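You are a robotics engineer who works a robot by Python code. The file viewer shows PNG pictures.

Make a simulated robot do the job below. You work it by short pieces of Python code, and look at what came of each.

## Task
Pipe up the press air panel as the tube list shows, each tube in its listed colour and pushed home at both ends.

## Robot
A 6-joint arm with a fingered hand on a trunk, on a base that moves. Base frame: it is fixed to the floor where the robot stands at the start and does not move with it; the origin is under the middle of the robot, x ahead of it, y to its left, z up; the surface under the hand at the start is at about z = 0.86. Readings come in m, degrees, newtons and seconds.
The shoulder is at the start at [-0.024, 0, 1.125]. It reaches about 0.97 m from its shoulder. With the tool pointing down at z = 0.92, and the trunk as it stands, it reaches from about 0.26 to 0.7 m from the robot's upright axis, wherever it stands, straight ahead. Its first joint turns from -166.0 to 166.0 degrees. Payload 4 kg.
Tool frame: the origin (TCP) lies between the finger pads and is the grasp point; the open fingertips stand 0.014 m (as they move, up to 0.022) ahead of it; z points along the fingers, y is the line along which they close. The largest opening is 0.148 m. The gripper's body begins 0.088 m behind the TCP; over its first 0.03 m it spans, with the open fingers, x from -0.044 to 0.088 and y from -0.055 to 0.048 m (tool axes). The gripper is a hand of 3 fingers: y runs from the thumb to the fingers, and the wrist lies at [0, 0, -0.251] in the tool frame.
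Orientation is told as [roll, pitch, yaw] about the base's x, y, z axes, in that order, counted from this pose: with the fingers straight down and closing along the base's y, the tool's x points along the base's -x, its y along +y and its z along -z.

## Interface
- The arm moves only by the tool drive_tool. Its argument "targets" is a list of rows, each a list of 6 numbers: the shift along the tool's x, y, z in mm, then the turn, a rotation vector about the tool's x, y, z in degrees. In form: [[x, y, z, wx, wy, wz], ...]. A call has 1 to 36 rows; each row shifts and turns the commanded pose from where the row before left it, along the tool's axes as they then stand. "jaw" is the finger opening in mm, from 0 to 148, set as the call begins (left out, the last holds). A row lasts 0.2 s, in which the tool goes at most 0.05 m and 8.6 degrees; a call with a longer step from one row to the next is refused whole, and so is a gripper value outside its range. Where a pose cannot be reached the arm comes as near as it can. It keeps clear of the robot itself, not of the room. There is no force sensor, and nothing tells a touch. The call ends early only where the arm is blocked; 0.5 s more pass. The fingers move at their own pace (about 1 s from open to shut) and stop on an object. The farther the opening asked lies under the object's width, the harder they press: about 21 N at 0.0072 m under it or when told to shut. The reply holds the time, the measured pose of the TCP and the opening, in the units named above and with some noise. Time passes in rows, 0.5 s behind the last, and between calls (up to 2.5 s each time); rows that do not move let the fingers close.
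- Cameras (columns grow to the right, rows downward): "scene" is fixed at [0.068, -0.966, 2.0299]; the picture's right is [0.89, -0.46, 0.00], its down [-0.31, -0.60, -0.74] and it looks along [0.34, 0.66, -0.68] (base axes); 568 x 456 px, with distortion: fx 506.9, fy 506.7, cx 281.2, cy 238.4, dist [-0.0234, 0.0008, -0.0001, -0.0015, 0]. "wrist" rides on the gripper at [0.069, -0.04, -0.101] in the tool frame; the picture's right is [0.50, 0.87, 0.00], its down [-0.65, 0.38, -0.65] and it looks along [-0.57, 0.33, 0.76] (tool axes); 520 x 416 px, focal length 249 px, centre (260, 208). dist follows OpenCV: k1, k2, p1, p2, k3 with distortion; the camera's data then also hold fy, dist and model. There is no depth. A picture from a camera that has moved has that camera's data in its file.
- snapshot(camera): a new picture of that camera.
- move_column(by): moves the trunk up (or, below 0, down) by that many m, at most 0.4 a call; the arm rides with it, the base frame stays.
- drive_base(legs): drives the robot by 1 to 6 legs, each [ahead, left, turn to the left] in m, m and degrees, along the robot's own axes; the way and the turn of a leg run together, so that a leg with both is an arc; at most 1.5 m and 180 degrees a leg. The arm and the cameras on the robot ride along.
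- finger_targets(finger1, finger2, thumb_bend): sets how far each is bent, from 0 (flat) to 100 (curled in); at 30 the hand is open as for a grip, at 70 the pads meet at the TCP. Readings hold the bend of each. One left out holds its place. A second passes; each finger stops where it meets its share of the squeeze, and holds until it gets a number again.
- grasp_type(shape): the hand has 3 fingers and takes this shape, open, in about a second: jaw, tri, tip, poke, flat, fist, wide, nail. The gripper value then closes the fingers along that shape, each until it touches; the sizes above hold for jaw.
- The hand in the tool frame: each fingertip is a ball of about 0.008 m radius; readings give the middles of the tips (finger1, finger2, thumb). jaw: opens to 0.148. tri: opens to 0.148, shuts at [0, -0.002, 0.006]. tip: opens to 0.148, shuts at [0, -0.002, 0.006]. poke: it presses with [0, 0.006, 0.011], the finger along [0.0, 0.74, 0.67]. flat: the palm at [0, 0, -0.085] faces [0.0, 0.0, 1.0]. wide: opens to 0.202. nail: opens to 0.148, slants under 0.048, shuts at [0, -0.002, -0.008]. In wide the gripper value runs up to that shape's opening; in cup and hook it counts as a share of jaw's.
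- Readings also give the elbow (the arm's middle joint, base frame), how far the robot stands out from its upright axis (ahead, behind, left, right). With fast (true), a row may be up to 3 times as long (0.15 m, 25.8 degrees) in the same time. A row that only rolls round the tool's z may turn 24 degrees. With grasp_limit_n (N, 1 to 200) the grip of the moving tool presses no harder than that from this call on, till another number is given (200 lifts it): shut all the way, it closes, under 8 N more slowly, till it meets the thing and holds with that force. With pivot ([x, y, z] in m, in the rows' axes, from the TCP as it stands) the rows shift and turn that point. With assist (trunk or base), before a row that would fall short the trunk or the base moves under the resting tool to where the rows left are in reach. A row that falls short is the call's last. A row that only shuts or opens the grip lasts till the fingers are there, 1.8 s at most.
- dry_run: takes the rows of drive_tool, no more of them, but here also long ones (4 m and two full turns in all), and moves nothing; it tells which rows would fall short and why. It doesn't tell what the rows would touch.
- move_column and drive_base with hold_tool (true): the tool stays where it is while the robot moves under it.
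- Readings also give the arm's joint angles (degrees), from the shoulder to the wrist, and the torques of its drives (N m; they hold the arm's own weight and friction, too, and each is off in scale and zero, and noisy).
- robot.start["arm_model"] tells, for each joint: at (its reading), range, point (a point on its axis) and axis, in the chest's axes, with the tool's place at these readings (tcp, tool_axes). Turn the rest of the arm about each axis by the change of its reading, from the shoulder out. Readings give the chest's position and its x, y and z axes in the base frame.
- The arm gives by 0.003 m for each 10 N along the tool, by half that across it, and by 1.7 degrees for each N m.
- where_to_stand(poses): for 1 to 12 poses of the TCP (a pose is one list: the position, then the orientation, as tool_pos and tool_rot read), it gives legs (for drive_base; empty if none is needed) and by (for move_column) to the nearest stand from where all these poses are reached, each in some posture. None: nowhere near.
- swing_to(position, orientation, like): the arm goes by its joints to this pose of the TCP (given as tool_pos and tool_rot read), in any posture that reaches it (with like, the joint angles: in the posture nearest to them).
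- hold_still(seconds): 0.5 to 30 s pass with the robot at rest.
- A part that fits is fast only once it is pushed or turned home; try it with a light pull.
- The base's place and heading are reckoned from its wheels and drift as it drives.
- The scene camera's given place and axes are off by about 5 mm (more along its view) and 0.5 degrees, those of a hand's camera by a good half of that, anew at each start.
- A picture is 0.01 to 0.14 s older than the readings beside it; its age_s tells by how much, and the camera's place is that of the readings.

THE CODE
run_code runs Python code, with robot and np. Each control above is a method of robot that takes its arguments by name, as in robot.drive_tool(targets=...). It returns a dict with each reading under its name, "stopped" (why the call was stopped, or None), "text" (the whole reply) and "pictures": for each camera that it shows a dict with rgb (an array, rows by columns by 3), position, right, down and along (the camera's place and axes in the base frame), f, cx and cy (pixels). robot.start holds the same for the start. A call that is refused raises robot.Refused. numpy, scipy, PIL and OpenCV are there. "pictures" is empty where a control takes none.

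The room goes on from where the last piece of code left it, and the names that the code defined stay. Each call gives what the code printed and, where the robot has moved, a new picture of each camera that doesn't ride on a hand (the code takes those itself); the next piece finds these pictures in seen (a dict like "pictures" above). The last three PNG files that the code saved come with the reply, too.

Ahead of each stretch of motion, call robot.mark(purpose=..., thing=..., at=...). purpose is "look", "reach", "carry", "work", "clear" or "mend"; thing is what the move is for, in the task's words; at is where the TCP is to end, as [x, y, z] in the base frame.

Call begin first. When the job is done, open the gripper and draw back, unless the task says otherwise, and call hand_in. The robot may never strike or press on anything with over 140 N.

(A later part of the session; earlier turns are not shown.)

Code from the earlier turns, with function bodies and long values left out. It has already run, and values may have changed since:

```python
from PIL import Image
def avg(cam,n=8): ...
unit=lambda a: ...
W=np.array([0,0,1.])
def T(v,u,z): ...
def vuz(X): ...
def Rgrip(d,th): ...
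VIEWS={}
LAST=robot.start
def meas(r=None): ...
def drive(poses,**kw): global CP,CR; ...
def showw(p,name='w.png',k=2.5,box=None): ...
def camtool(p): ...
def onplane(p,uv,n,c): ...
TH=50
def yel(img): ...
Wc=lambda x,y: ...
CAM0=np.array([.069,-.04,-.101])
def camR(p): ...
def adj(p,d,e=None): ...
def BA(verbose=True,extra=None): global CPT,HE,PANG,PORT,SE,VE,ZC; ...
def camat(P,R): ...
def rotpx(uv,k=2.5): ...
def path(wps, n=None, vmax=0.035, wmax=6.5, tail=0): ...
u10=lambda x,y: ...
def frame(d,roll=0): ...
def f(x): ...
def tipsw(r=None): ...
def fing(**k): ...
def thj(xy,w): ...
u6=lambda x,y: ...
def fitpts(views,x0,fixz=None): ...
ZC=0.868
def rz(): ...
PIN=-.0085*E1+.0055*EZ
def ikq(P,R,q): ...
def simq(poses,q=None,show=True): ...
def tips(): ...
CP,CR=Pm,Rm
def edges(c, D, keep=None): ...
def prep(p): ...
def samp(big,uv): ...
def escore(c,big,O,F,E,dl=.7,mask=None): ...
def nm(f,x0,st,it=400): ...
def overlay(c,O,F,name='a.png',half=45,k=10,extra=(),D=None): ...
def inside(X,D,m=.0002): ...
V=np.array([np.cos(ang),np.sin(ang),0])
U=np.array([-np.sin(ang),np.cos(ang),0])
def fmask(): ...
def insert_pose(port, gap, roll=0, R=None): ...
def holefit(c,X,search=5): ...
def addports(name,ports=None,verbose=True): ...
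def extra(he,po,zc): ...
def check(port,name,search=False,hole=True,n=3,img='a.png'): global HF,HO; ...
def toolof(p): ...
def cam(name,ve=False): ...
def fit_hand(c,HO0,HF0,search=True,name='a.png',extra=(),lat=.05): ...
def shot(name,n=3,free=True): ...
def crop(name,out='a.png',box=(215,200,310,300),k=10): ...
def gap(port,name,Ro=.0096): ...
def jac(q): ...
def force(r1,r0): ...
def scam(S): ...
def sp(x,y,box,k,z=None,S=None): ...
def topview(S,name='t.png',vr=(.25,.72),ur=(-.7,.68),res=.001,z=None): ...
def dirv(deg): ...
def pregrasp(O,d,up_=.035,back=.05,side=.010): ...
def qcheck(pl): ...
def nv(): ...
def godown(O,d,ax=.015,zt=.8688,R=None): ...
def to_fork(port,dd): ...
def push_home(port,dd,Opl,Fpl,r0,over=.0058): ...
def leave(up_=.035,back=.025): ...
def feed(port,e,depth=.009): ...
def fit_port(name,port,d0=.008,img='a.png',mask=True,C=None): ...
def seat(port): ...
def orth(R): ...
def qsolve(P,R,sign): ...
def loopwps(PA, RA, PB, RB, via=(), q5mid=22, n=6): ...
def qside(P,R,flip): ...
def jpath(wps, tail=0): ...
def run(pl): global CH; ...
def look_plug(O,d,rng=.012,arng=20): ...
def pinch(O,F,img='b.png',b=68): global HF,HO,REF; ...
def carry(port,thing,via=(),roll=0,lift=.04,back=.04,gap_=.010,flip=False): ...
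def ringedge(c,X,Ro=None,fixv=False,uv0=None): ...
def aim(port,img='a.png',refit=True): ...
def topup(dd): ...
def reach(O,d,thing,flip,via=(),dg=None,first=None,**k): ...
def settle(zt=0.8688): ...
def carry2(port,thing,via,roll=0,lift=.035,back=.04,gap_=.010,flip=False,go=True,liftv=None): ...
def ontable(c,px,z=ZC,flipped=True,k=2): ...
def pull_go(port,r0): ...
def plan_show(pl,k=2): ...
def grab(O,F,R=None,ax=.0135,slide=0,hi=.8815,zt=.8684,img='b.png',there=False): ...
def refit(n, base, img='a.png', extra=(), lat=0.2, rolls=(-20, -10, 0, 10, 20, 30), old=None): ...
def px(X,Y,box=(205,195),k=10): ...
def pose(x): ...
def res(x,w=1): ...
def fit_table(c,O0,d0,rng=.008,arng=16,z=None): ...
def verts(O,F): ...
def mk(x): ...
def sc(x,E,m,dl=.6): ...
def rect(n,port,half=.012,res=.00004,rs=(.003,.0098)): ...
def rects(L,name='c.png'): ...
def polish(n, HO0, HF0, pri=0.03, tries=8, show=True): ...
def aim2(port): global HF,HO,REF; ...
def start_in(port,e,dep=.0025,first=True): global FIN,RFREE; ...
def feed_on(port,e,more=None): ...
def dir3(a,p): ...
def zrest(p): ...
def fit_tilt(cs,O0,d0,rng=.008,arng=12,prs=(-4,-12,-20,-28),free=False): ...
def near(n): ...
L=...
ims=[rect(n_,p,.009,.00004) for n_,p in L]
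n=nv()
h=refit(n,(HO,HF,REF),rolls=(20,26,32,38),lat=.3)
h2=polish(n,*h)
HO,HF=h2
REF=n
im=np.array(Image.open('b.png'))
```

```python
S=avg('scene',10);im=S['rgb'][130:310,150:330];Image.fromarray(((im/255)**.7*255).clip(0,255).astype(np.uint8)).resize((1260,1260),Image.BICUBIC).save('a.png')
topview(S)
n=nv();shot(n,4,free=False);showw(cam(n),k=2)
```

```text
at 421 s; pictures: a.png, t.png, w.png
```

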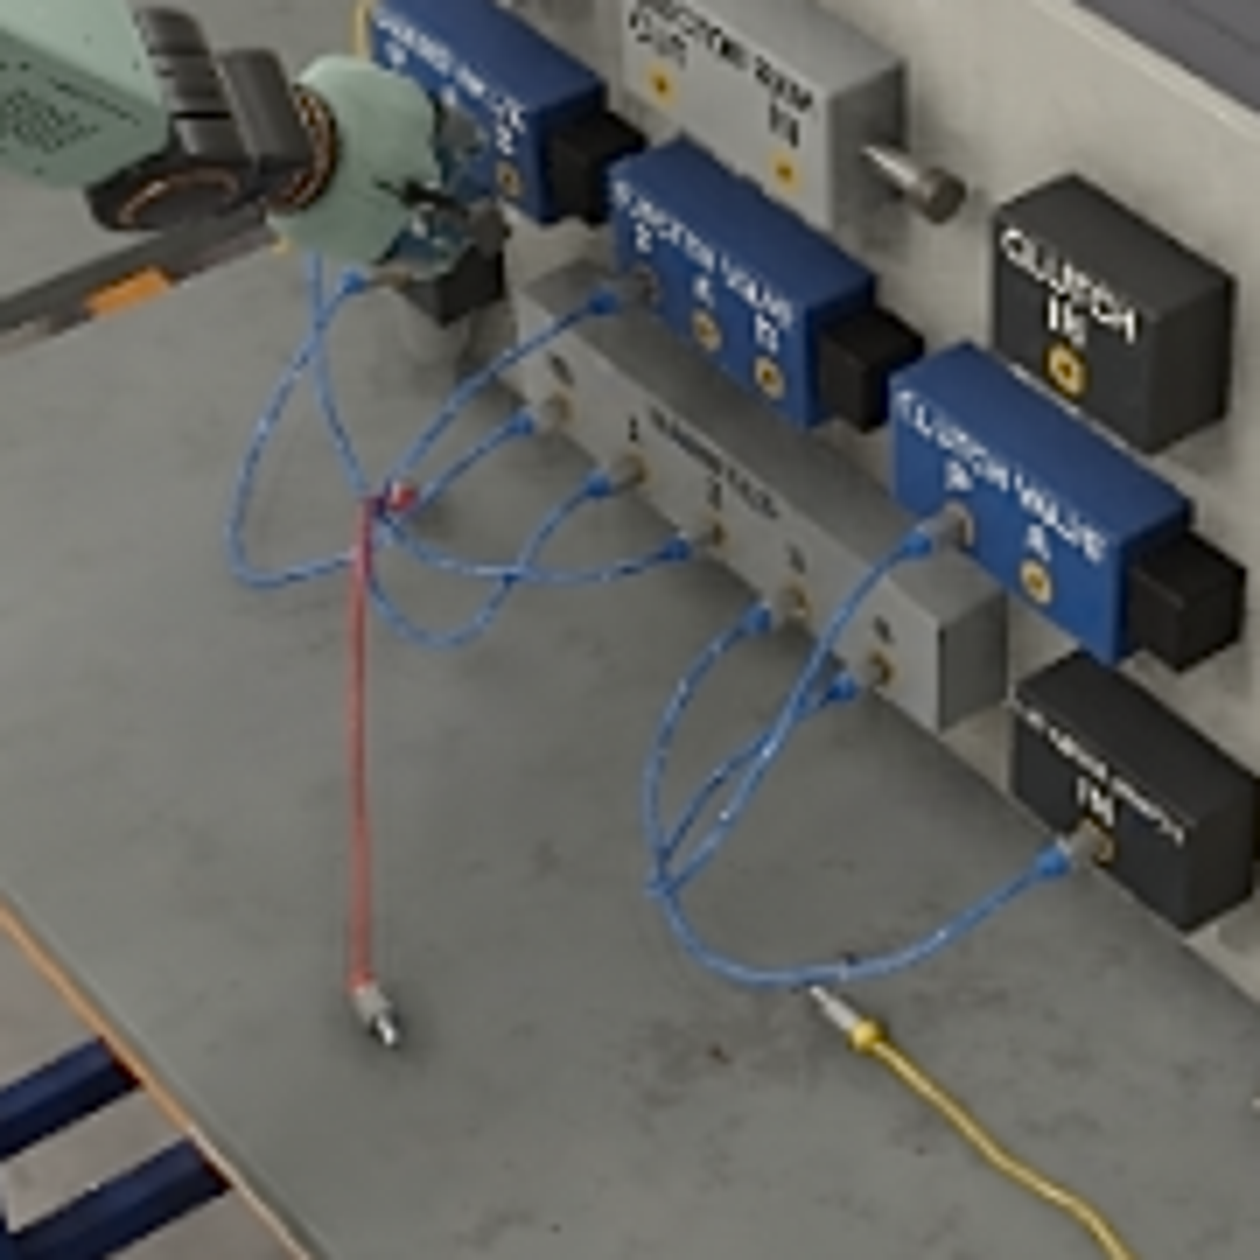

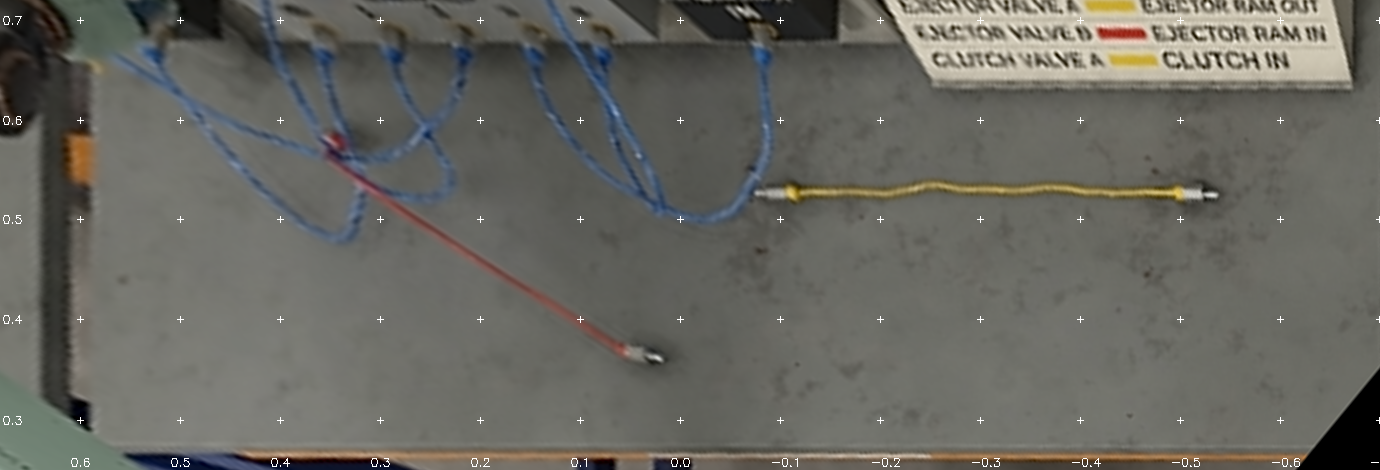

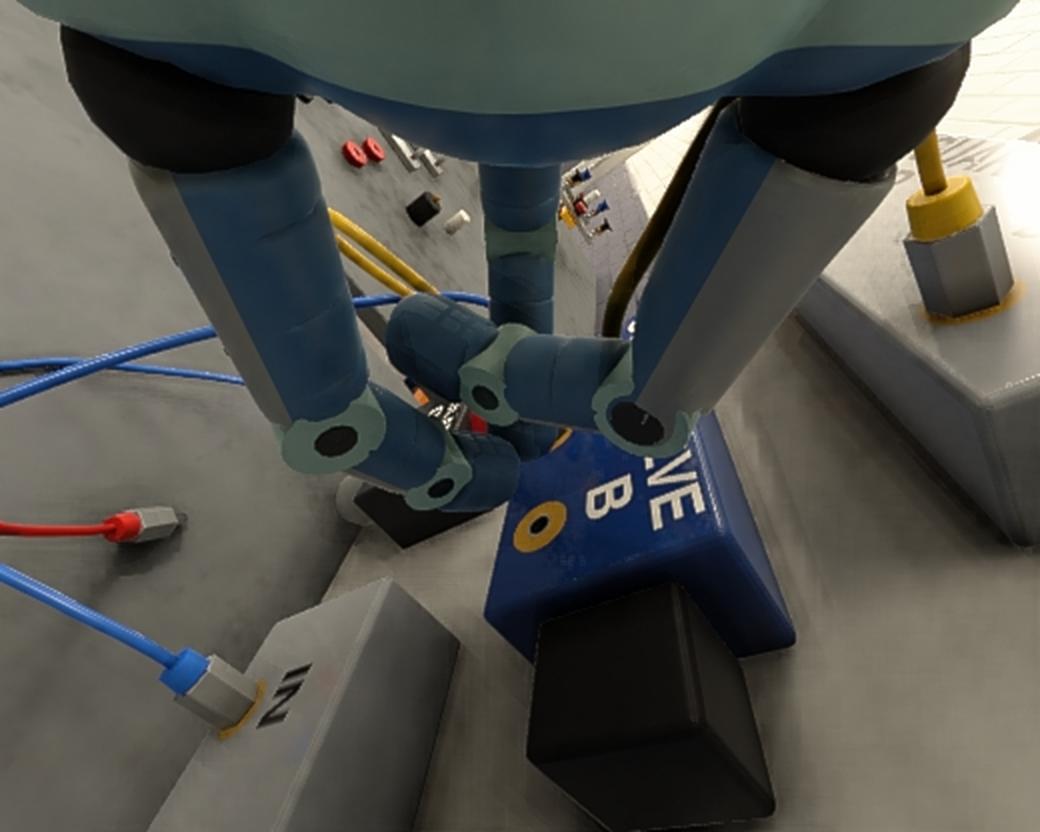

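```python
S=avg('scene',6);topview(S,vr=(.28,.64),ur=(-.1,.45),res=.0004)
O=T(.364,.030,ZC);d=dirv(-103)
Pn,Rn=pregrasp(O,d,up_=.036,back=.035,side=.008)
for fl in (0,1): print(fl,np.round(qside(Pn,Rn,fl)))
pl,QQ=jpath([(CP+.025*W-.045*V-.012*U,CR,2,0),(T(.44,.21,1.11),None,1,None),(Pn+.06*W,Rn,1,0),(Pn,Rn,2,0)]);plan_show(pl)
```

```text
0 [-43.  41.   0. 103. -39.  76. -19.]
1 [-43.  41.   0. 103. 141. -76. 161.]
rows 26 q min [ -57.    4.  103. -132.   13.  -22.] max [-40.  41. 129. -39.  80. -12.] end [-43.  41. 103. -39.  76. -19.] pitch [35. 35. 35. 38. 42. 44. 43. 41. 40.]
[0.6   0.293 1.081] wrist [0.407 0.224 1.226] cam [0.546 0.19  1.135] dir -1 pitch 0
[0.574 0.286 1.094] wrist [0.381 0.218 1.24 ] cam [0.519 0.182 1.148] dir -2 pitch -1
[0.538 0.268 1.102] wrist [0.34  0.216 1.247] cam [0.474 0.169 1.153] dir -8 pitch -1
[0.496 0.243 1.106] wrist [0.292 0.222 1.251] cam [0.415 0.155 1.154] dir -18 pitch -2
[0.451 0.216 1.108] wrist [0.25  0.231 1.258] cam [0.356 0.144 1.157] dir -29 pitch -4
[0.43  0.192 1.092] wrist [0.243 0.244 1.251] cam [0.328 0.139 1.148] dir -39 pitch -5
[0.418 0.171 1.069] wrist [0.253 0.259 1.237] cam [0.312 0.137 1.134] dir -49 pitch -6
[0.406 0.149 1.047] wrist [0.274 0.274 1.219] cam [0.301 0.139 1.12 ] dir -60 pitch -6
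[0.394 0.128 1.025] wrist [0.304 0.285 1.198] cam [0.296 0.142 1.106] dir -72 pitch -5
[0.383 0.108 1.004] wrist [0.341 0.286 1.175] cam [0.297 0.145 1.092] dir -84 pitch -3
[0.373 0.09  0.985] wrist [0.382 0.278 1.151] cam [0.304 0.146 1.078] dir -95 pitch -1
[0.367 0.079 0.96 ] wrist [0.408 0.267 1.122] cam [0.311 0.144 1.056] dir -102 pitch 0
[0.367 0.078 0.927] wrist [0.41  0.266 1.088] cam [0.311 0.144 1.023] dir -103 pitch 0
[0.367 0.078 0.914] wrist [0.41  0.266 1.075] cam [0.311 0.144 1.009] dir -103 pitch 0
at 421 s; pictures: t.png
```

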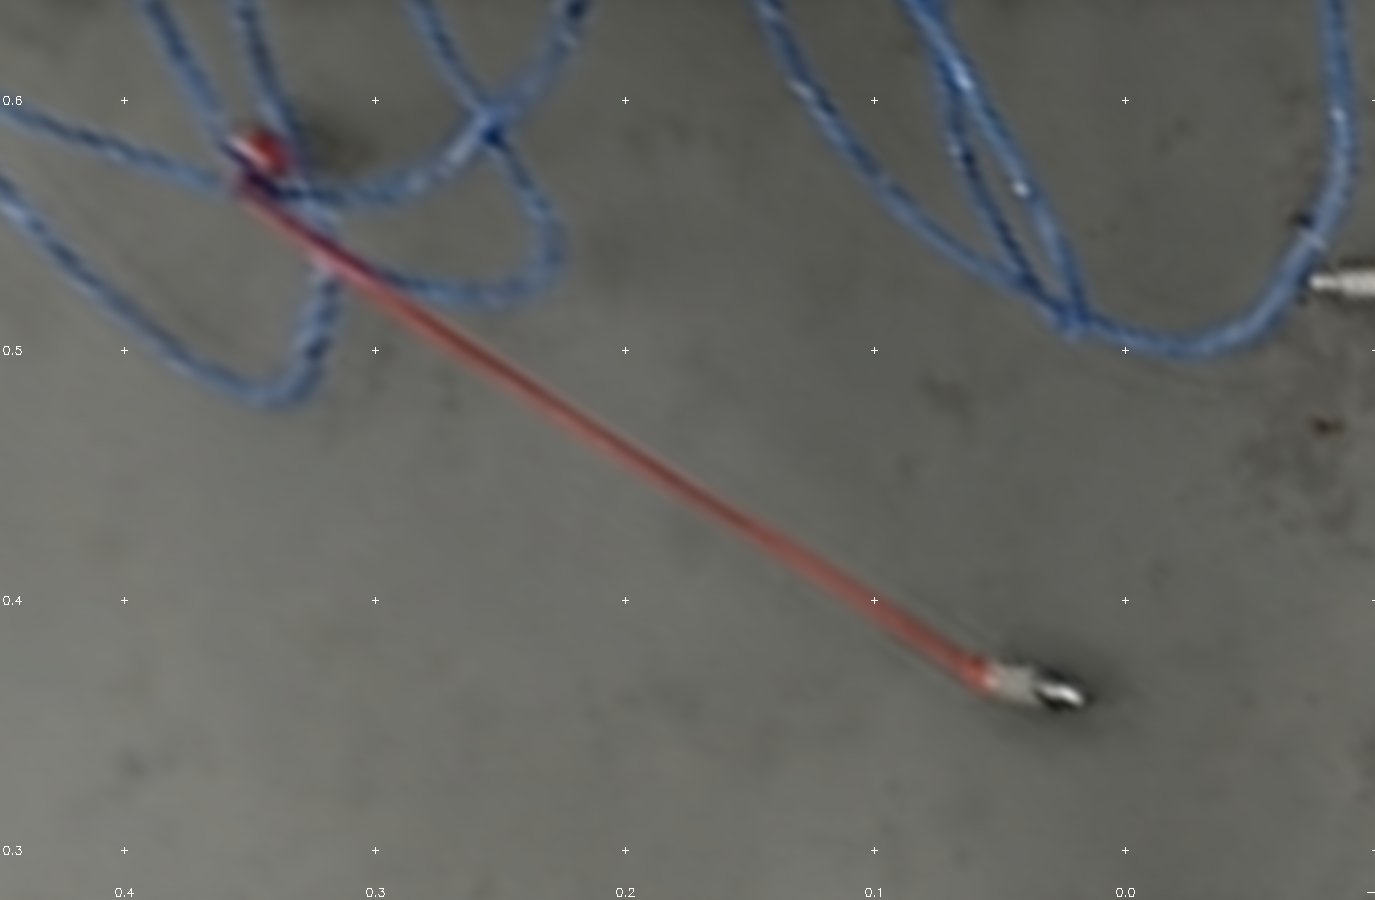

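```python
robot.mark(purpose='mend',thing='red tube that slipped: reach its free plug',at=[float(x) for x in Pn])
fing(finger1=62,finger2=62)
run(pl);S=avg('scene',3);topview(S);n=nv();shot(n);showw(cam(n),k=2)
```

```text
t 421.9 stop None tcp [0.6092 0.2972 1.0752] err mm [-0.7  1.1  0.1] deg [0.01 0.27 0.  ] q [ -40.    23.7  104.1 -132.2   12.4  -12.7] tq [ -1.29 -18.63  -6.69  -0.09   0.78   0.07] bend [62.0, 62.0, 95.0] op 0.0279
tips [[-11.4, 19.8, 6.2], [-11.5, -19.4, 5.7], [-24.9, 0.4, -30.2]] world [[0.6061, 0.2854, 1.0549], [0.6066, 0.3202, 1.0729], [0.57, 0.2974, 1.0758]]
t 427.6 stop None tcp [0.367  0.0779 0.9139] err mm [ 0.  -0.5  0.2] deg [-0.19  0.04  0.11] q [-42.9  41.4 102.9 -39.4  76.  -18.8] tq [ -2.07 -20.43  -3.66  -0.13   0.85   0.08] bend [62.0, 62.0, 96.0] op 0.026
at 429 s; pictures: scene, t.png, w.png
```

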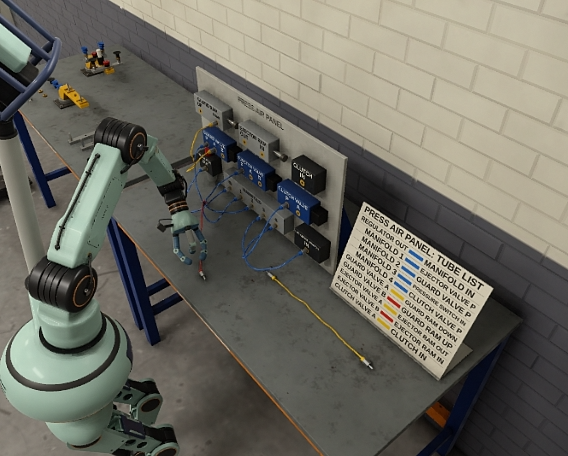

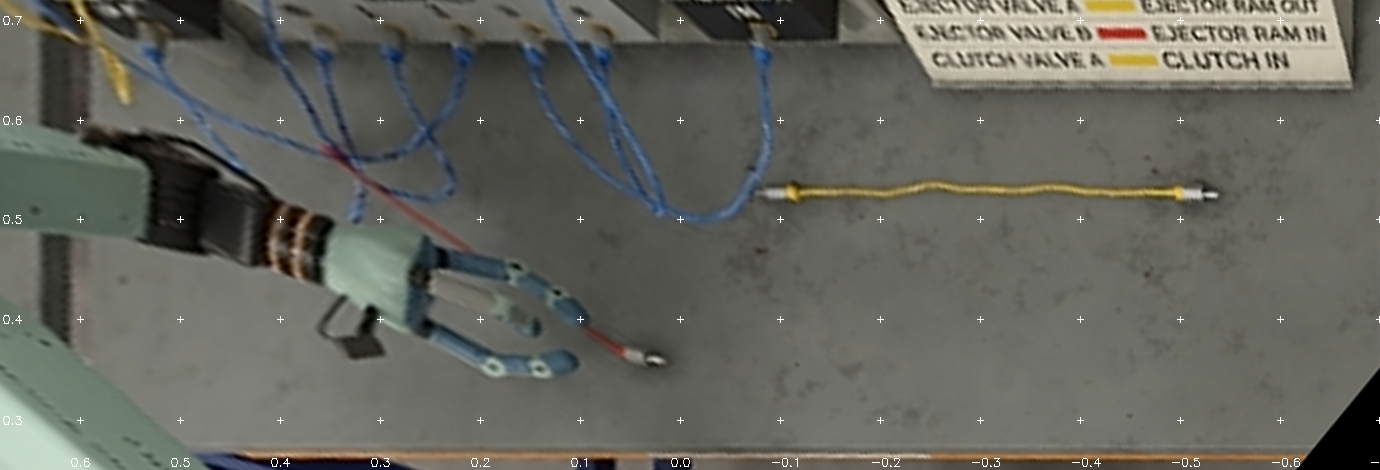

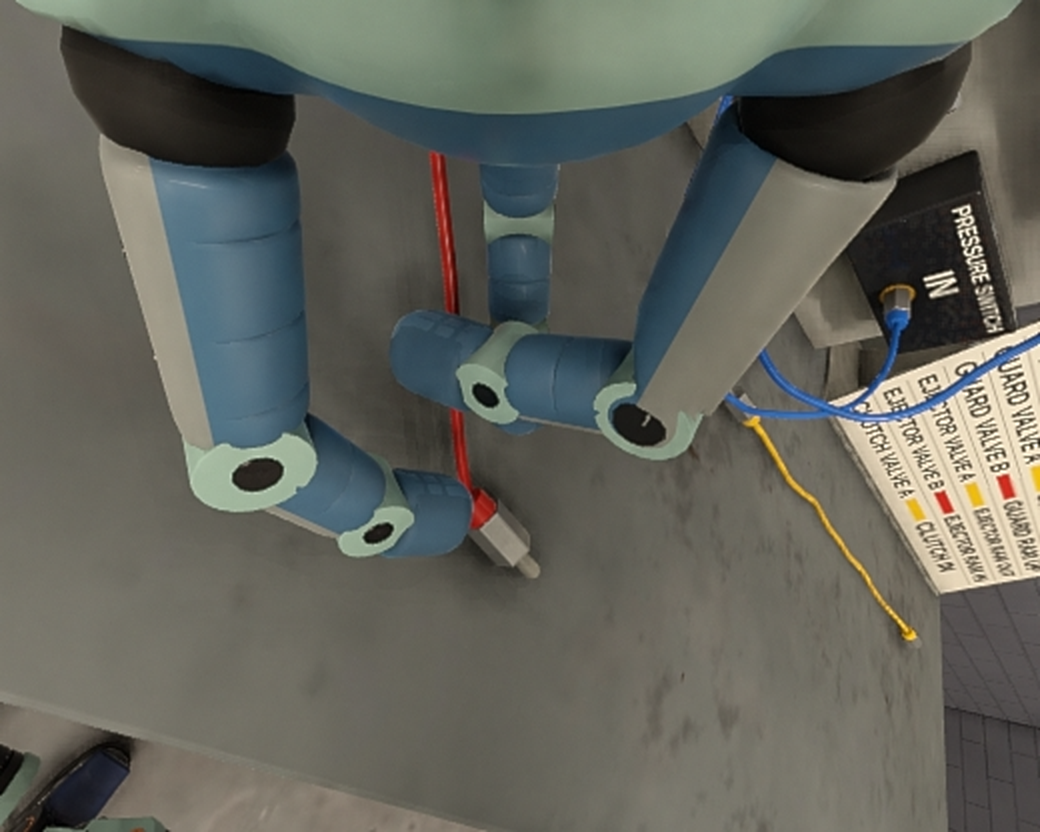

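```python
c=cam(n);O,F=fit_tilt(c,O,d,prs=(0,-6,-14,-22));overlay(c,O,F,k=8)
```

```text
plug [0.3605 0.0311 0.8679] dir -101.8 pitch -0.6 roll -4.1 dz 0.2 score 6.64
plug [0.3606 0.0307 0.8675] dir -102.0 pitch -0.3 roll -4.1 dz -0.2 score 6.62
plug [0.3605 0.031  0.8678] dir -101.9 pitch -0.6 roll -3.9 dz 0.1 score 6.62
plug [0.3605 0.0309 0.8677] dir -102.1 pitch -0.4 roll -3.5 dz 0.0 score 6.61
at 429 s; pictures: a.png
```

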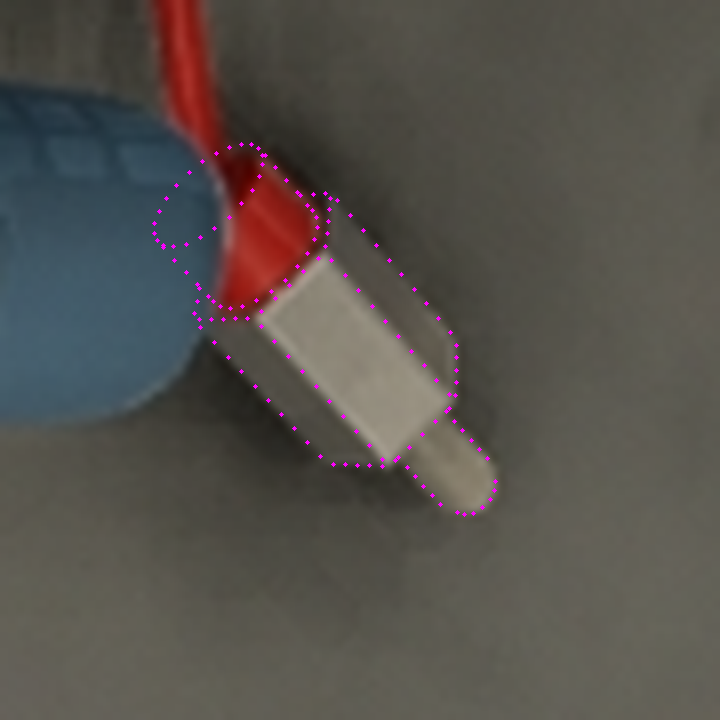

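```python
def grab(O,F,R=None,ax=.0135,slide=0,hi=.8815,zt=.8690,img='b.png',there=False):
    d=unit(F[:,0]*[1,1,0]);R=Rgrip(d,TH) if R is None else R;Pg=O-ax*d-R@PIN;Pg[2]=hi
    print('wrist',vuz(Pg-.251*R[:,2]),'cam',vuz(Pg+R@CAM0),'q',np.round(ikq(Pg,R,LAST['joint angles'])))
    drive(path(([] if there else [(Pg+(.004 if slide else .012)*W-(slide or .002)*d,R,1.5)])+[(Pg,R,2)]))
    print('open',np.round((tipsw()[:2]-O)@frame(d)*1000,1).tolist());z1=meas()[0][2]
    fing(finger1=65,finger2=65)
    zm=np.mean([z1,meas()[0][2]]);t=np.mean(LAST['fingertips'][:2],0);z=zm+(CR@t)[2];dz=min(0,max(-.005,zt-z));sk=min(0,zm+dz-.0011-CP[2]);print('tips z',round(z,4),'need',round(dz*1000,1),'sink',round(sk*1000,1))
    if dz<-.0004: drive([(CP+.65*sk*W,CR),(CP+sk*W,CR)]);print('settled',np.round((tipsw()[:2]-O)@frame(d)*1000,1).tolist())
    pinch(O,F,img)
grab(O,F)
```

```text
wrist [0.4023 0.2313 1.0428] cam [0.306  0.1078 0.9771] q [-39.  43.   0. 107. -44.  70. -17.]
t 430.5 stop None tcp [0.3615 0.0443 0.8815] err mm [-1.5  1.2  0. ] deg [-0.2   0.04 -0.3 ] q [-39.6  43.3 106.9 -43.5  70.2 -16.4] tq [ -1.78 -20.24  -2.94  -0.14   0.87   0.05] bend [62.0, 62.0, 94.0] op 0.026
open [[-15.8, -21.5, 0.9], [-15.4, 17.9, 0.8]]
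t 431.9 stop None tcp [0.3616 0.0445 0.8818] err mm [-1.4  1.4  0.3] deg [-0.2   0.04 -0.2 ] q [-39.6  43.2 107.  -43.5  70.2 -16.4] tq [ -1.31 -19.83  -3.27  -0.14   0.94   0.09] bend [65.0, 65.0, 94.0] op 0.0253
tips [[-7.7, 16.0, 5.4], [-7.2, -15.5, 5.7], [-25.0, -0.3, -27.3]] world [[0.3461, 0.0486, 0.8724], [0.3768, 0.0415, 0.8726], [0.3695, 0.0807, 0.8801]]
tips z 0.8724 need -3.4 sink -4.3
t 432.6 stop None tcp [0.3636 0.0448 0.8786] err mm [0.6 1.7 1.4] deg [-0.2   0.04 -0.3 ] q [-39.5  43.7 106.7 -43.6  70.  -16.3] tq [ -1.76 -18.07  -3.46   0.07   0.25   0.14] bend [66.0, 66.0, 93.0] op 0.0251
settled [[-14.8, -14.8, 1.5], [-15.2, 14.8, 1.3]]
t 433.9 stop None tcp [0.3642 0.0443 0.8784] err mm [1.2 1.2 1.2] deg [-0.2   0.04 -0.3 ] q [-39.5  43.7 106.6 -43.6  70.1 -16.4] tq [ -1.05 -17.65  -2.43   0.23   0.04   0.12] bend [65.0, 65.0, 96.0] op 0.027
tips [[-6.5, 14.3, 7.4], [-6.2, -14.9, 8.6], [-25.0, -0.3, -27.3]] world [[0.3499, 0.0458, 0.8687], [0.3782, 0.0386, 0.8681], [0.3722, 0.0804, 0.8767]]
tip distance 29.2
held: score 6.29 pitch up -5.0 yaw left -9.1 roll -19.0; pinch in plug frame [-18.1   0.    0.5] tip(tool) [11.3  4.9 34.1] spread [0.4, 5.1, 2.1, 2.4]
at 434 s; pictures: scene, b.png
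```

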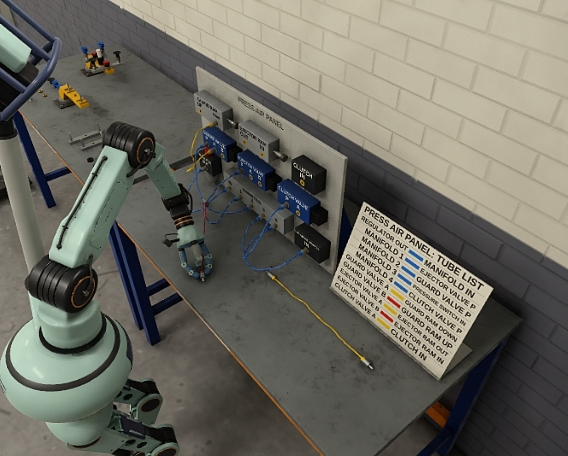

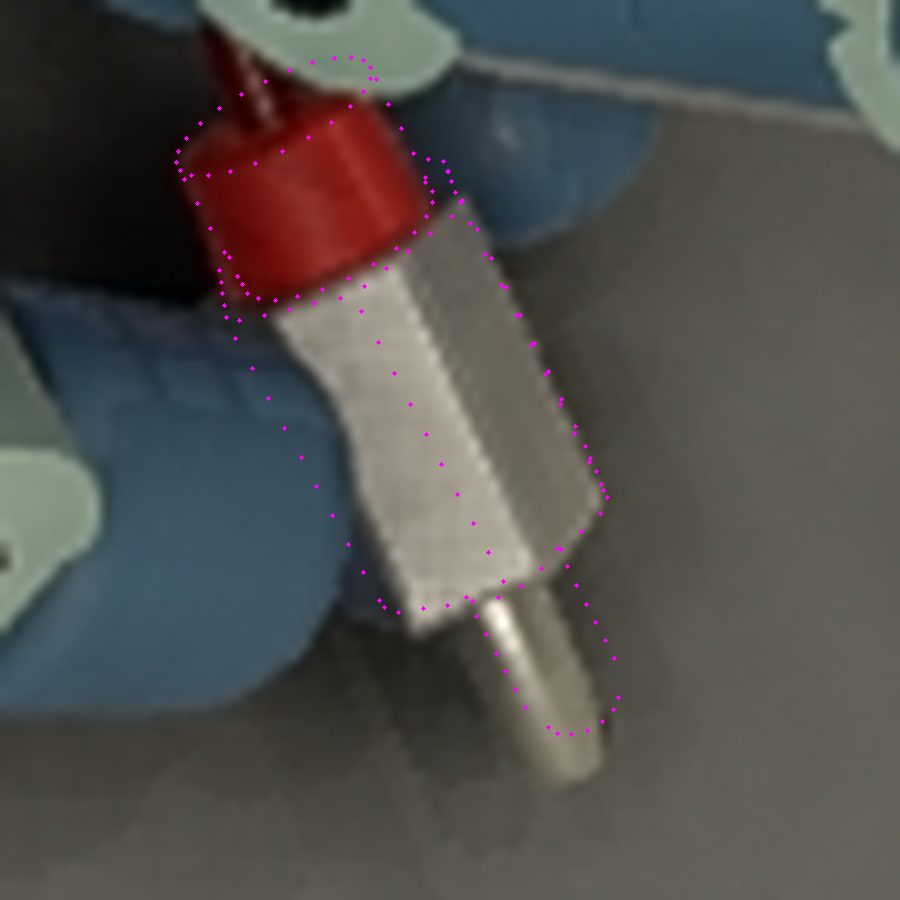

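```python
Rd=Rgrip(dirv(-98),TH)
pl=path([(CP+.03*W-.006*U,CR,2.5),(T(.355,-.05,.97),CR,3.5),(T(.345,-.18,.97),Rd,5)])
plan_show(pl,3)
robot.mark(purpose='mend',thing='red tube: draw the slipped end out from the blue loops',at=[float(x) for x in pl[-1][0]])
run(pl);tips();S=avg('scene',1);topview(S)
im=S['rgb'][130:330,150:350];Image.fromarray(((im/255)**.7*255).clip(0,255).astype(np.uint8)).resize((1200,1200),Image.BICUBIC).save('a.png')
```

```text
[0.363 0.042 0.883] wrist [0.402 0.23  1.044] cam [0.306 0.107 0.978] dir -102 pitch 0
[0.362 0.029 0.911] wrist [0.402 0.217 1.072] cam [0.305 0.094 1.007] dir -102 pitch 0
[ 0.356 -0.038  0.96 ] wrist [0.395 0.151 1.121] cam [0.299 0.027 1.056] dir -102 pitch 0
[ 0.35  -0.111  0.97 ] wrist [0.384 0.079 1.131] cam [ 0.291 -0.048  1.066] dir -100 pitch 0
[ 0.346 -0.168  0.97 ] wrist [0.374 0.023 1.131] cam [ 0.285 -0.107  1.066] dir -98 pitch 0
[ 0.345 -0.18   0.97 ] wrist [0.372 0.01  1.131] cam [ 0.284 -0.119  1.066] dir -98 pitch 0
t 437.1 stop None tcp [ 0.3451 -0.1792  0.9697] err mm [ 0.1  0.8 -0.3] deg [ 0.31  0.06 -0.19] q [-12.9  22.4 125.9 -64.7  58.7 -28.2] tq [ -0.23 -15.56  -3.58  -0.33   1.04   0.12] bend [65.0, 64.0, 97.0] op 0.0254
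tips [[-8.9, 15.3, 7.3], [-15.4, -11.5, 7.5], [-25.0, -0.3, -27.3]] world [[0.33, -0.1768, 0.9582], [0.3571, -0.1766, 0.9531], [0.3507, -0.1426, 0.9683]]
at 437 s; pictures: scene, t.png, a.png
```

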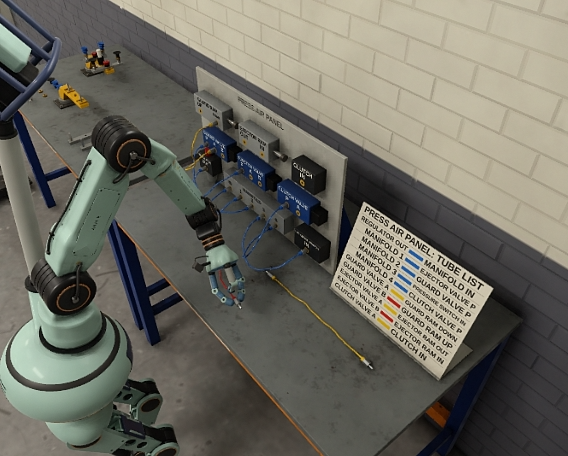

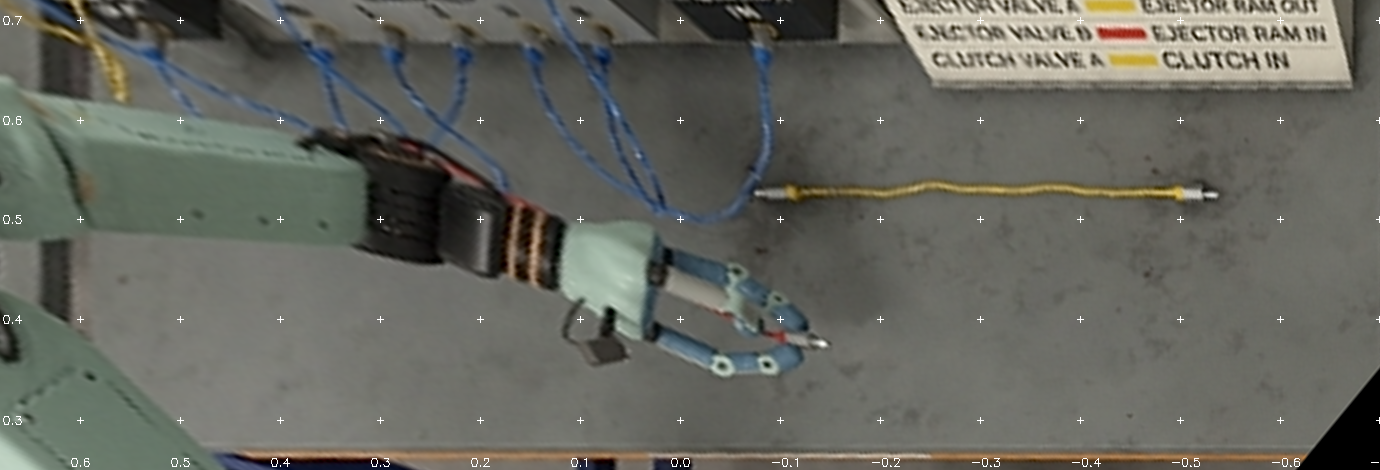

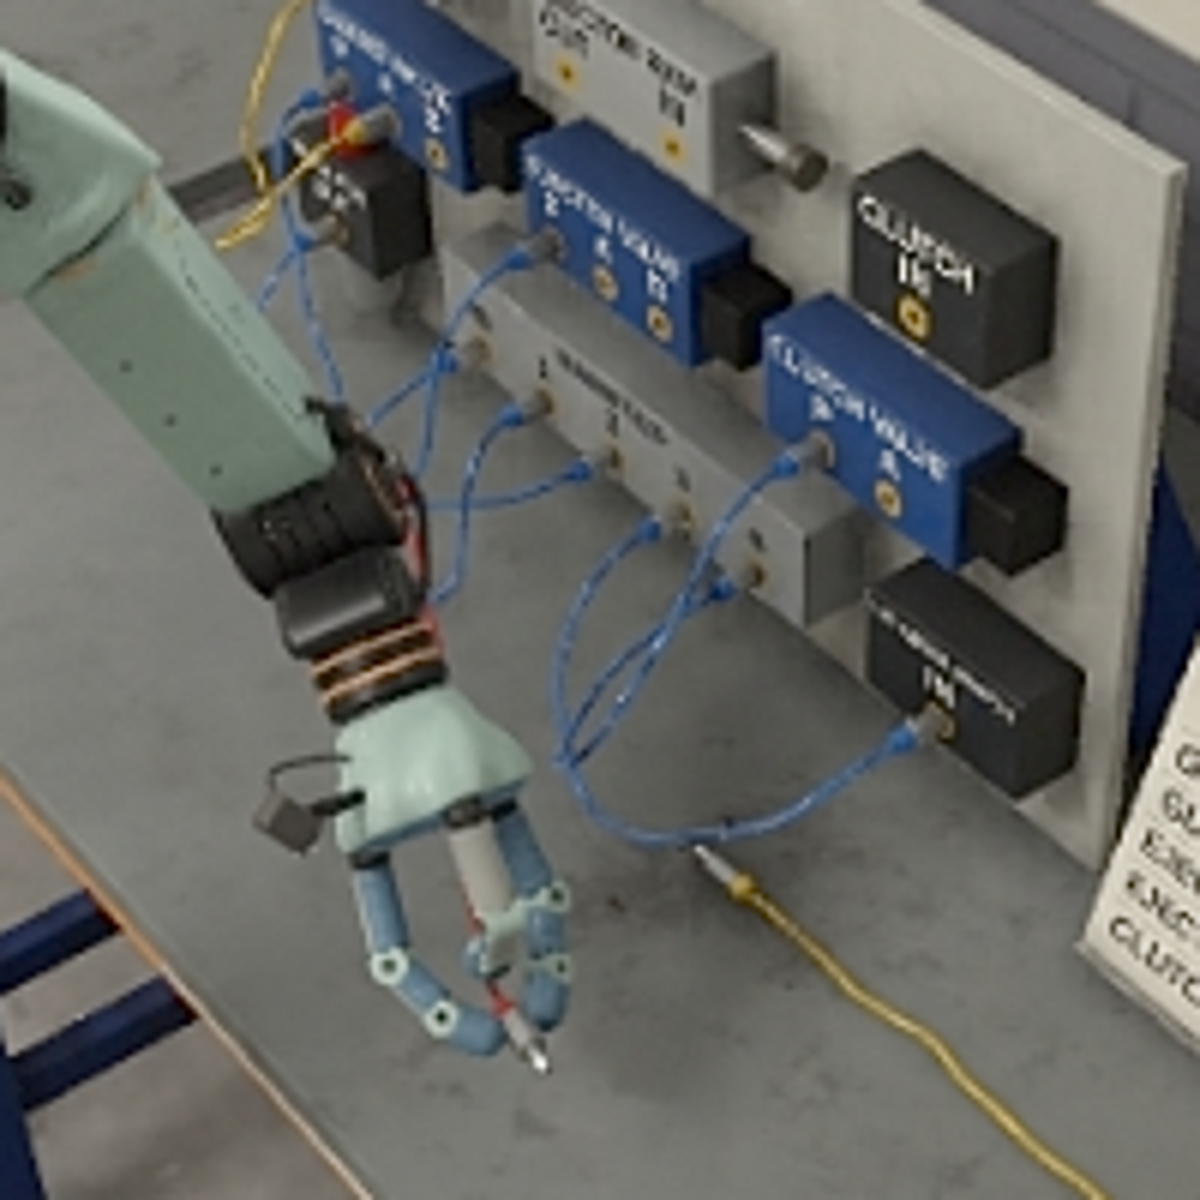

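```python
n=nv();shot(n,1,free=False);showw(cam(n),k=2)
S=avg('scene',6)
im=S['rgb'][160:260,180:280];Image.fromarray(((im/255)**.7*255).clip(0,255).astype(np.uint8)).resize((1100,1100),Image.BICUBIC).save('a.png')
```

```text
at 438 s; pictures: w.png, a.png
```

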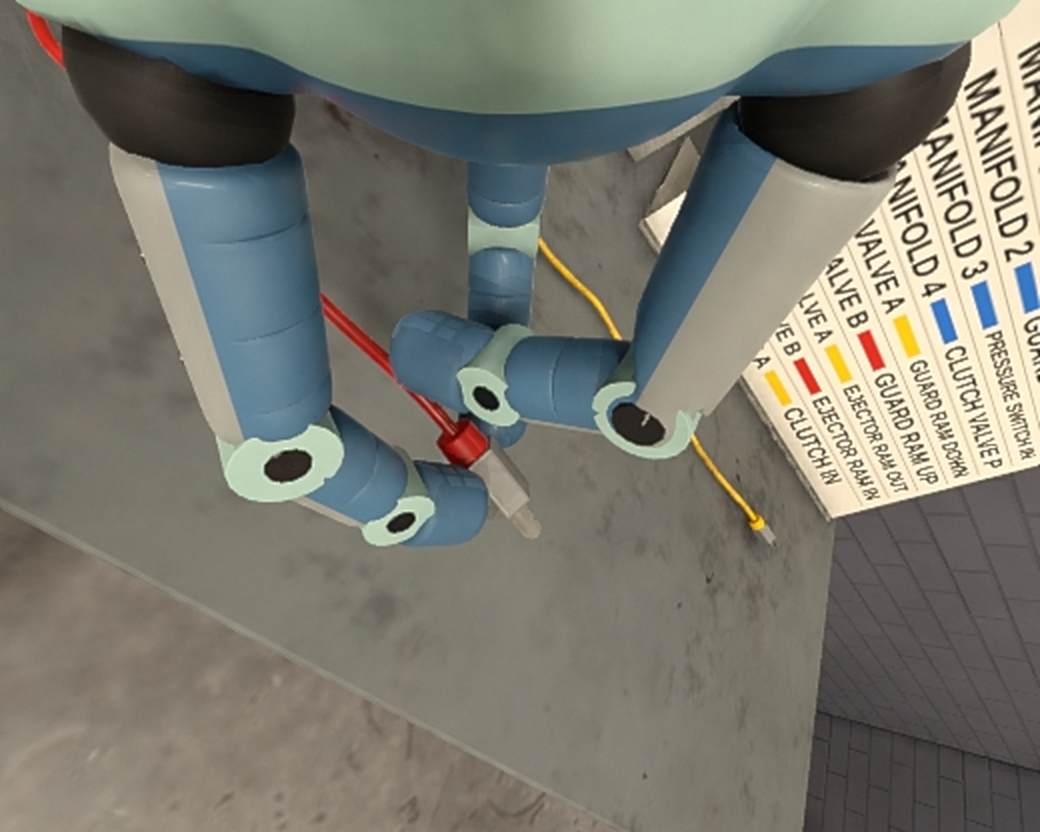

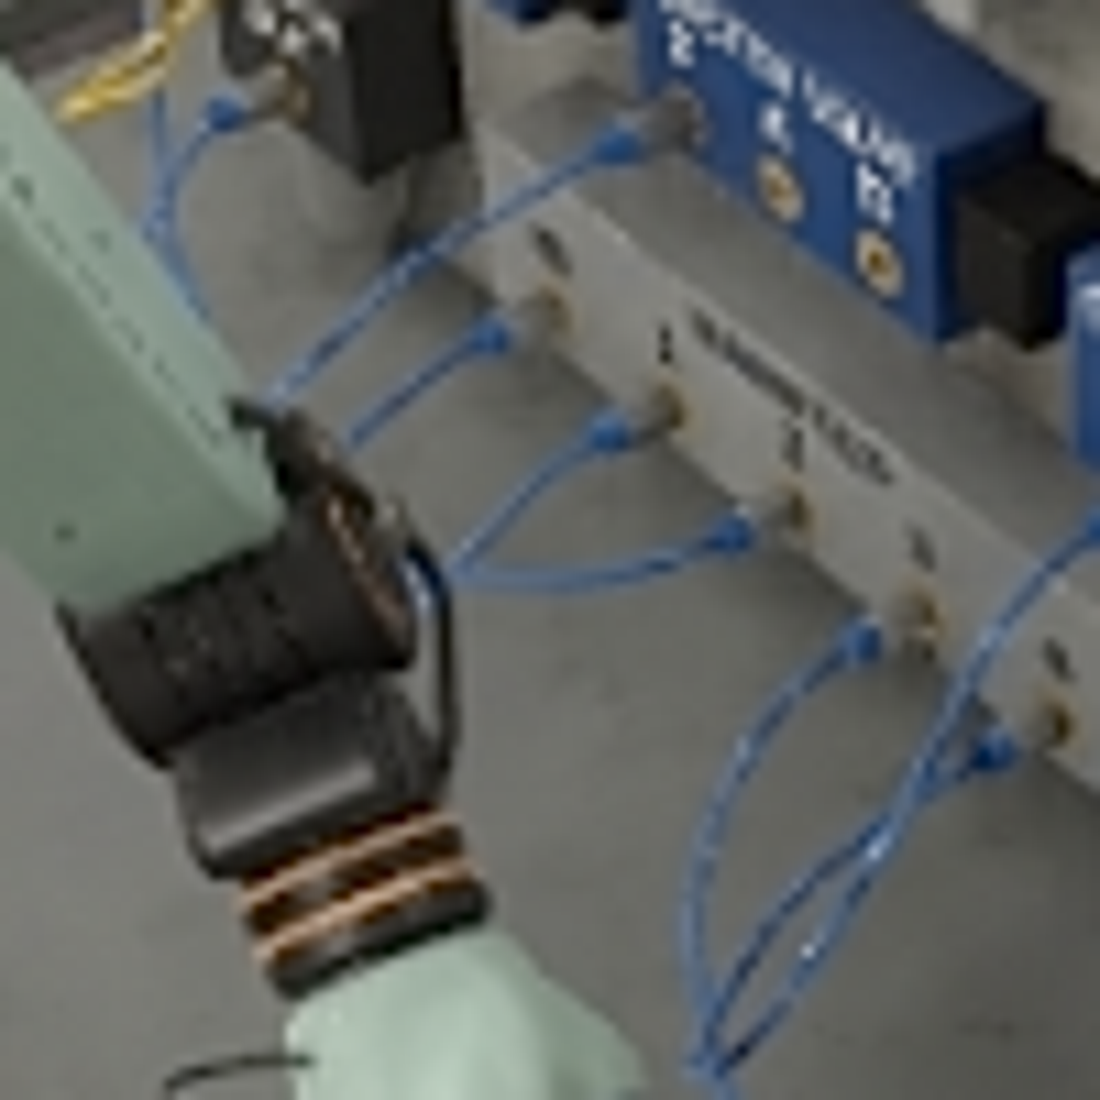

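```python
Rd=Rgrip(dirv(-90),TH)
pl=path([(T(.365,-.33,.925),Rgrip(dirv(-93),TH),4),(T(.375,-.425,.897),Rd,3),(T(.375,-.435,.8848),Rd,2)])
plan_show(pl,3);print(np.round(qside(*pl[-1],0)))
robot.mark(purpose='mend',thing='red tube: lay it out straight on the table',at=[float(x) for x in pl[-1][0]])
run(pl);fing(finger1=62,finger2=62);S=avg('scene',3);topview(S)
```

```text
[ 0.347 -0.196  0.965] wrist [ 0.372 -0.006  1.126] cam [ 0.285 -0.136  1.061] dir -97 pitch 0
[ 0.357 -0.274  0.942] wrist [ 0.374 -0.082  1.103] cam [ 0.293 -0.216  1.037] dir -95 pitch 0
[ 0.369 -0.369  0.914] wrist [ 0.375 -0.177  1.075] cam [ 0.302 -0.315  1.009] dir -92 pitch 0
[ 0.375 -0.429  0.892] wrist [ 0.375 -0.237  1.053] cam [ 0.306 -0.378  0.987] dir -90 pitch 0
[ 0.375 -0.435  0.885] wrist [ 0.375 -0.243  1.046] cam [ 0.306 -0.383  0.98 ] dir -90 pitch 0
[  19.   40.    0.  110. -100.   39.  -29.]
t 440.3 stop None tcp [ 0.3768 -0.4326  0.8864] err mm [1.8 2.4 1.6] deg [ 0.    0.1  -0.09] q [ 19.2  40.3 109.7 -99.2  39.6 -29.6] tq [  0.7  -20.49  -3.76  -0.23   0.79   0.12] bend [65.0, 64.0, 93.0] op 0.0256
t 441.7 stop None tcp [ 0.3776 -0.4337  0.8872] err mm [2.6 1.3 2.4] deg [-0.   -0.1  -0.09] q [ 19.2  40.1 109.8 -99.3  39.5 -29.5] tq [  1.47 -17.92  -2.86   0.17   0.4    0.06] bend [62.0, 64.0, 94.0] op 0.0271
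tips [[-9.2, 19.5, 6.8], [-17.3, -11.4, 7.5], [-25.0, -0.3, -27.3]] world [[0.3581, -0.433, 0.8757], [0.3891, -0.4284, 0.8691], [0.378, -0.3968, 0.8856]]
at 442 s; pictures: scene, t.png
```

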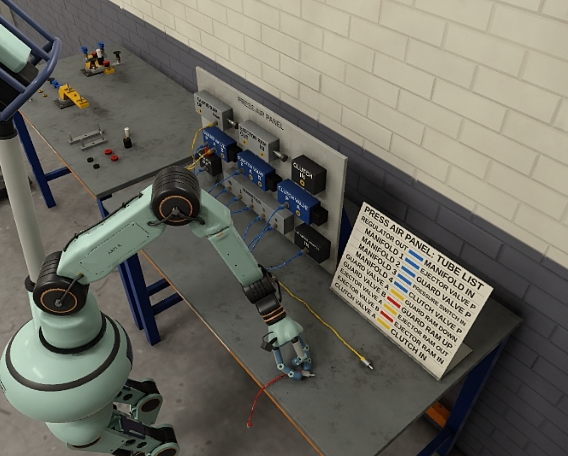

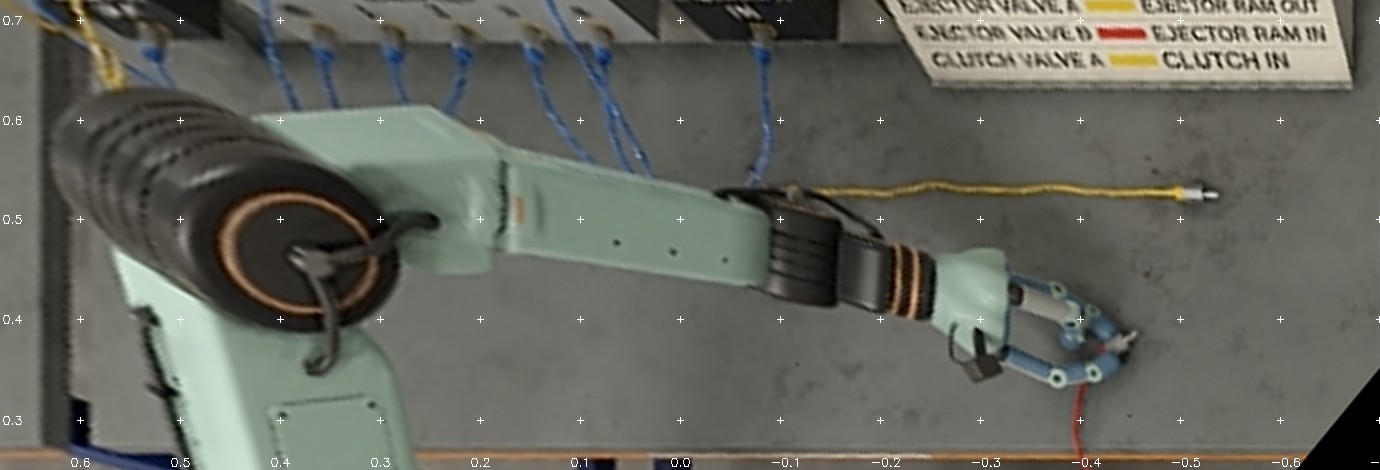

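```python
n=nv();shot(n,1,free=False);showw(cam(n),k=2)
S=avg('scene',2)
im=S['rgb'][320:456,220:356];Image.fromarray(((im/255)**.7*255).clip(0,255).astype(np.uint8)).resize((1088,1088),Image.BICUBIC).save('a.png')
```

```text
at 446 s; pictures: w.png, a.png
```

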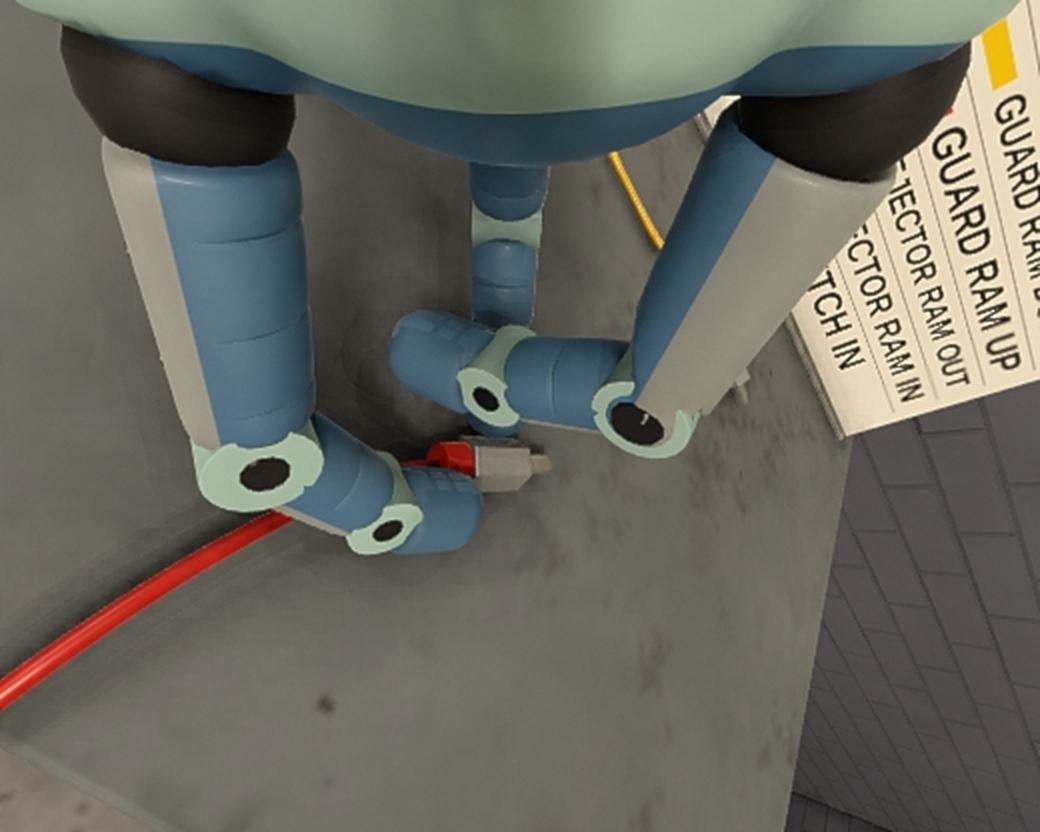

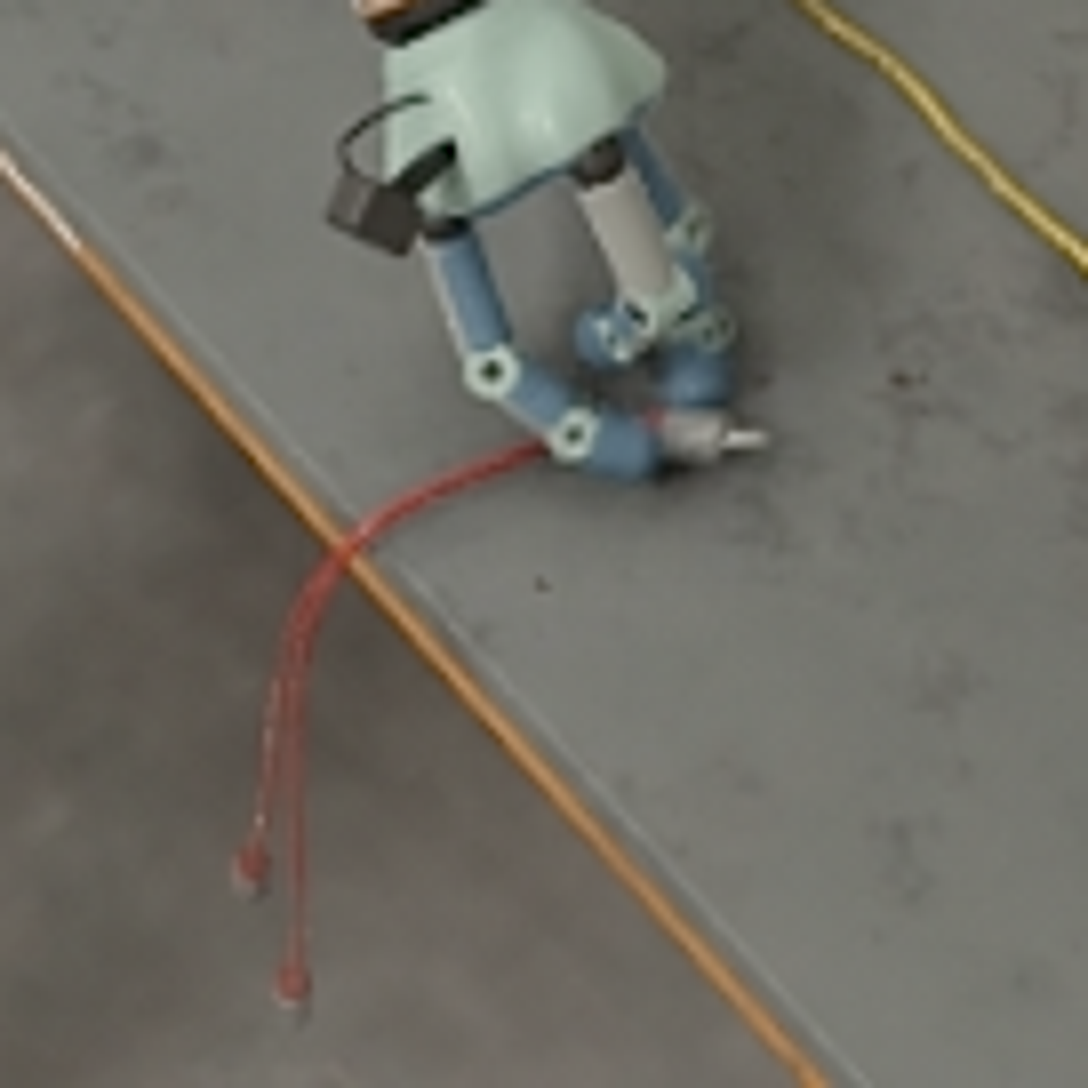

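```python
c=cam(n);O,F=fit_tilt(c,T(.383,-.443,ZC),dirv(-52),rng=.008,arng=16,prs=(0,6,-6),free=True);overlay(c,O,F,k=8)
t=tipsw(c['r']) if 'fingertips' in c['r'] else tipsw()
print(np.round((t-O)@frame(F[:,0])*1000,1),vuz(t))
```

```text
plug [ 0.3876 -0.4445  0.8681] dir -45.8 pitch 0.3 roll 29.3 dz 0.4 score 6.27
plug [ 0.3878 -0.4447  0.868 ] dir -46.0 pitch 0.8 roll -30.3 dz 0.3 score 6.24
plug [ 0.3881 -0.4449  0.8674] dir -45.8 pitch -1.6 roll 29.5 dz -0.3 score 6.17
plug [ 0.3938 -0.444   0.8616] dir -44.3 pitch -5.2 roll -0.9 dz -6.1 score 5.24
[[-28.8 -13.1   7.8]
 [-10.5  12.3   1.1]
 [-40.9  26.4  17.7]] [[ 0.3581 -0.433   0.8757]
 [ 0.3891 -0.4284  0.8691]
 [ 0.378  -0.3968  0.8856]]
at 446 s; pictures: a.png
```

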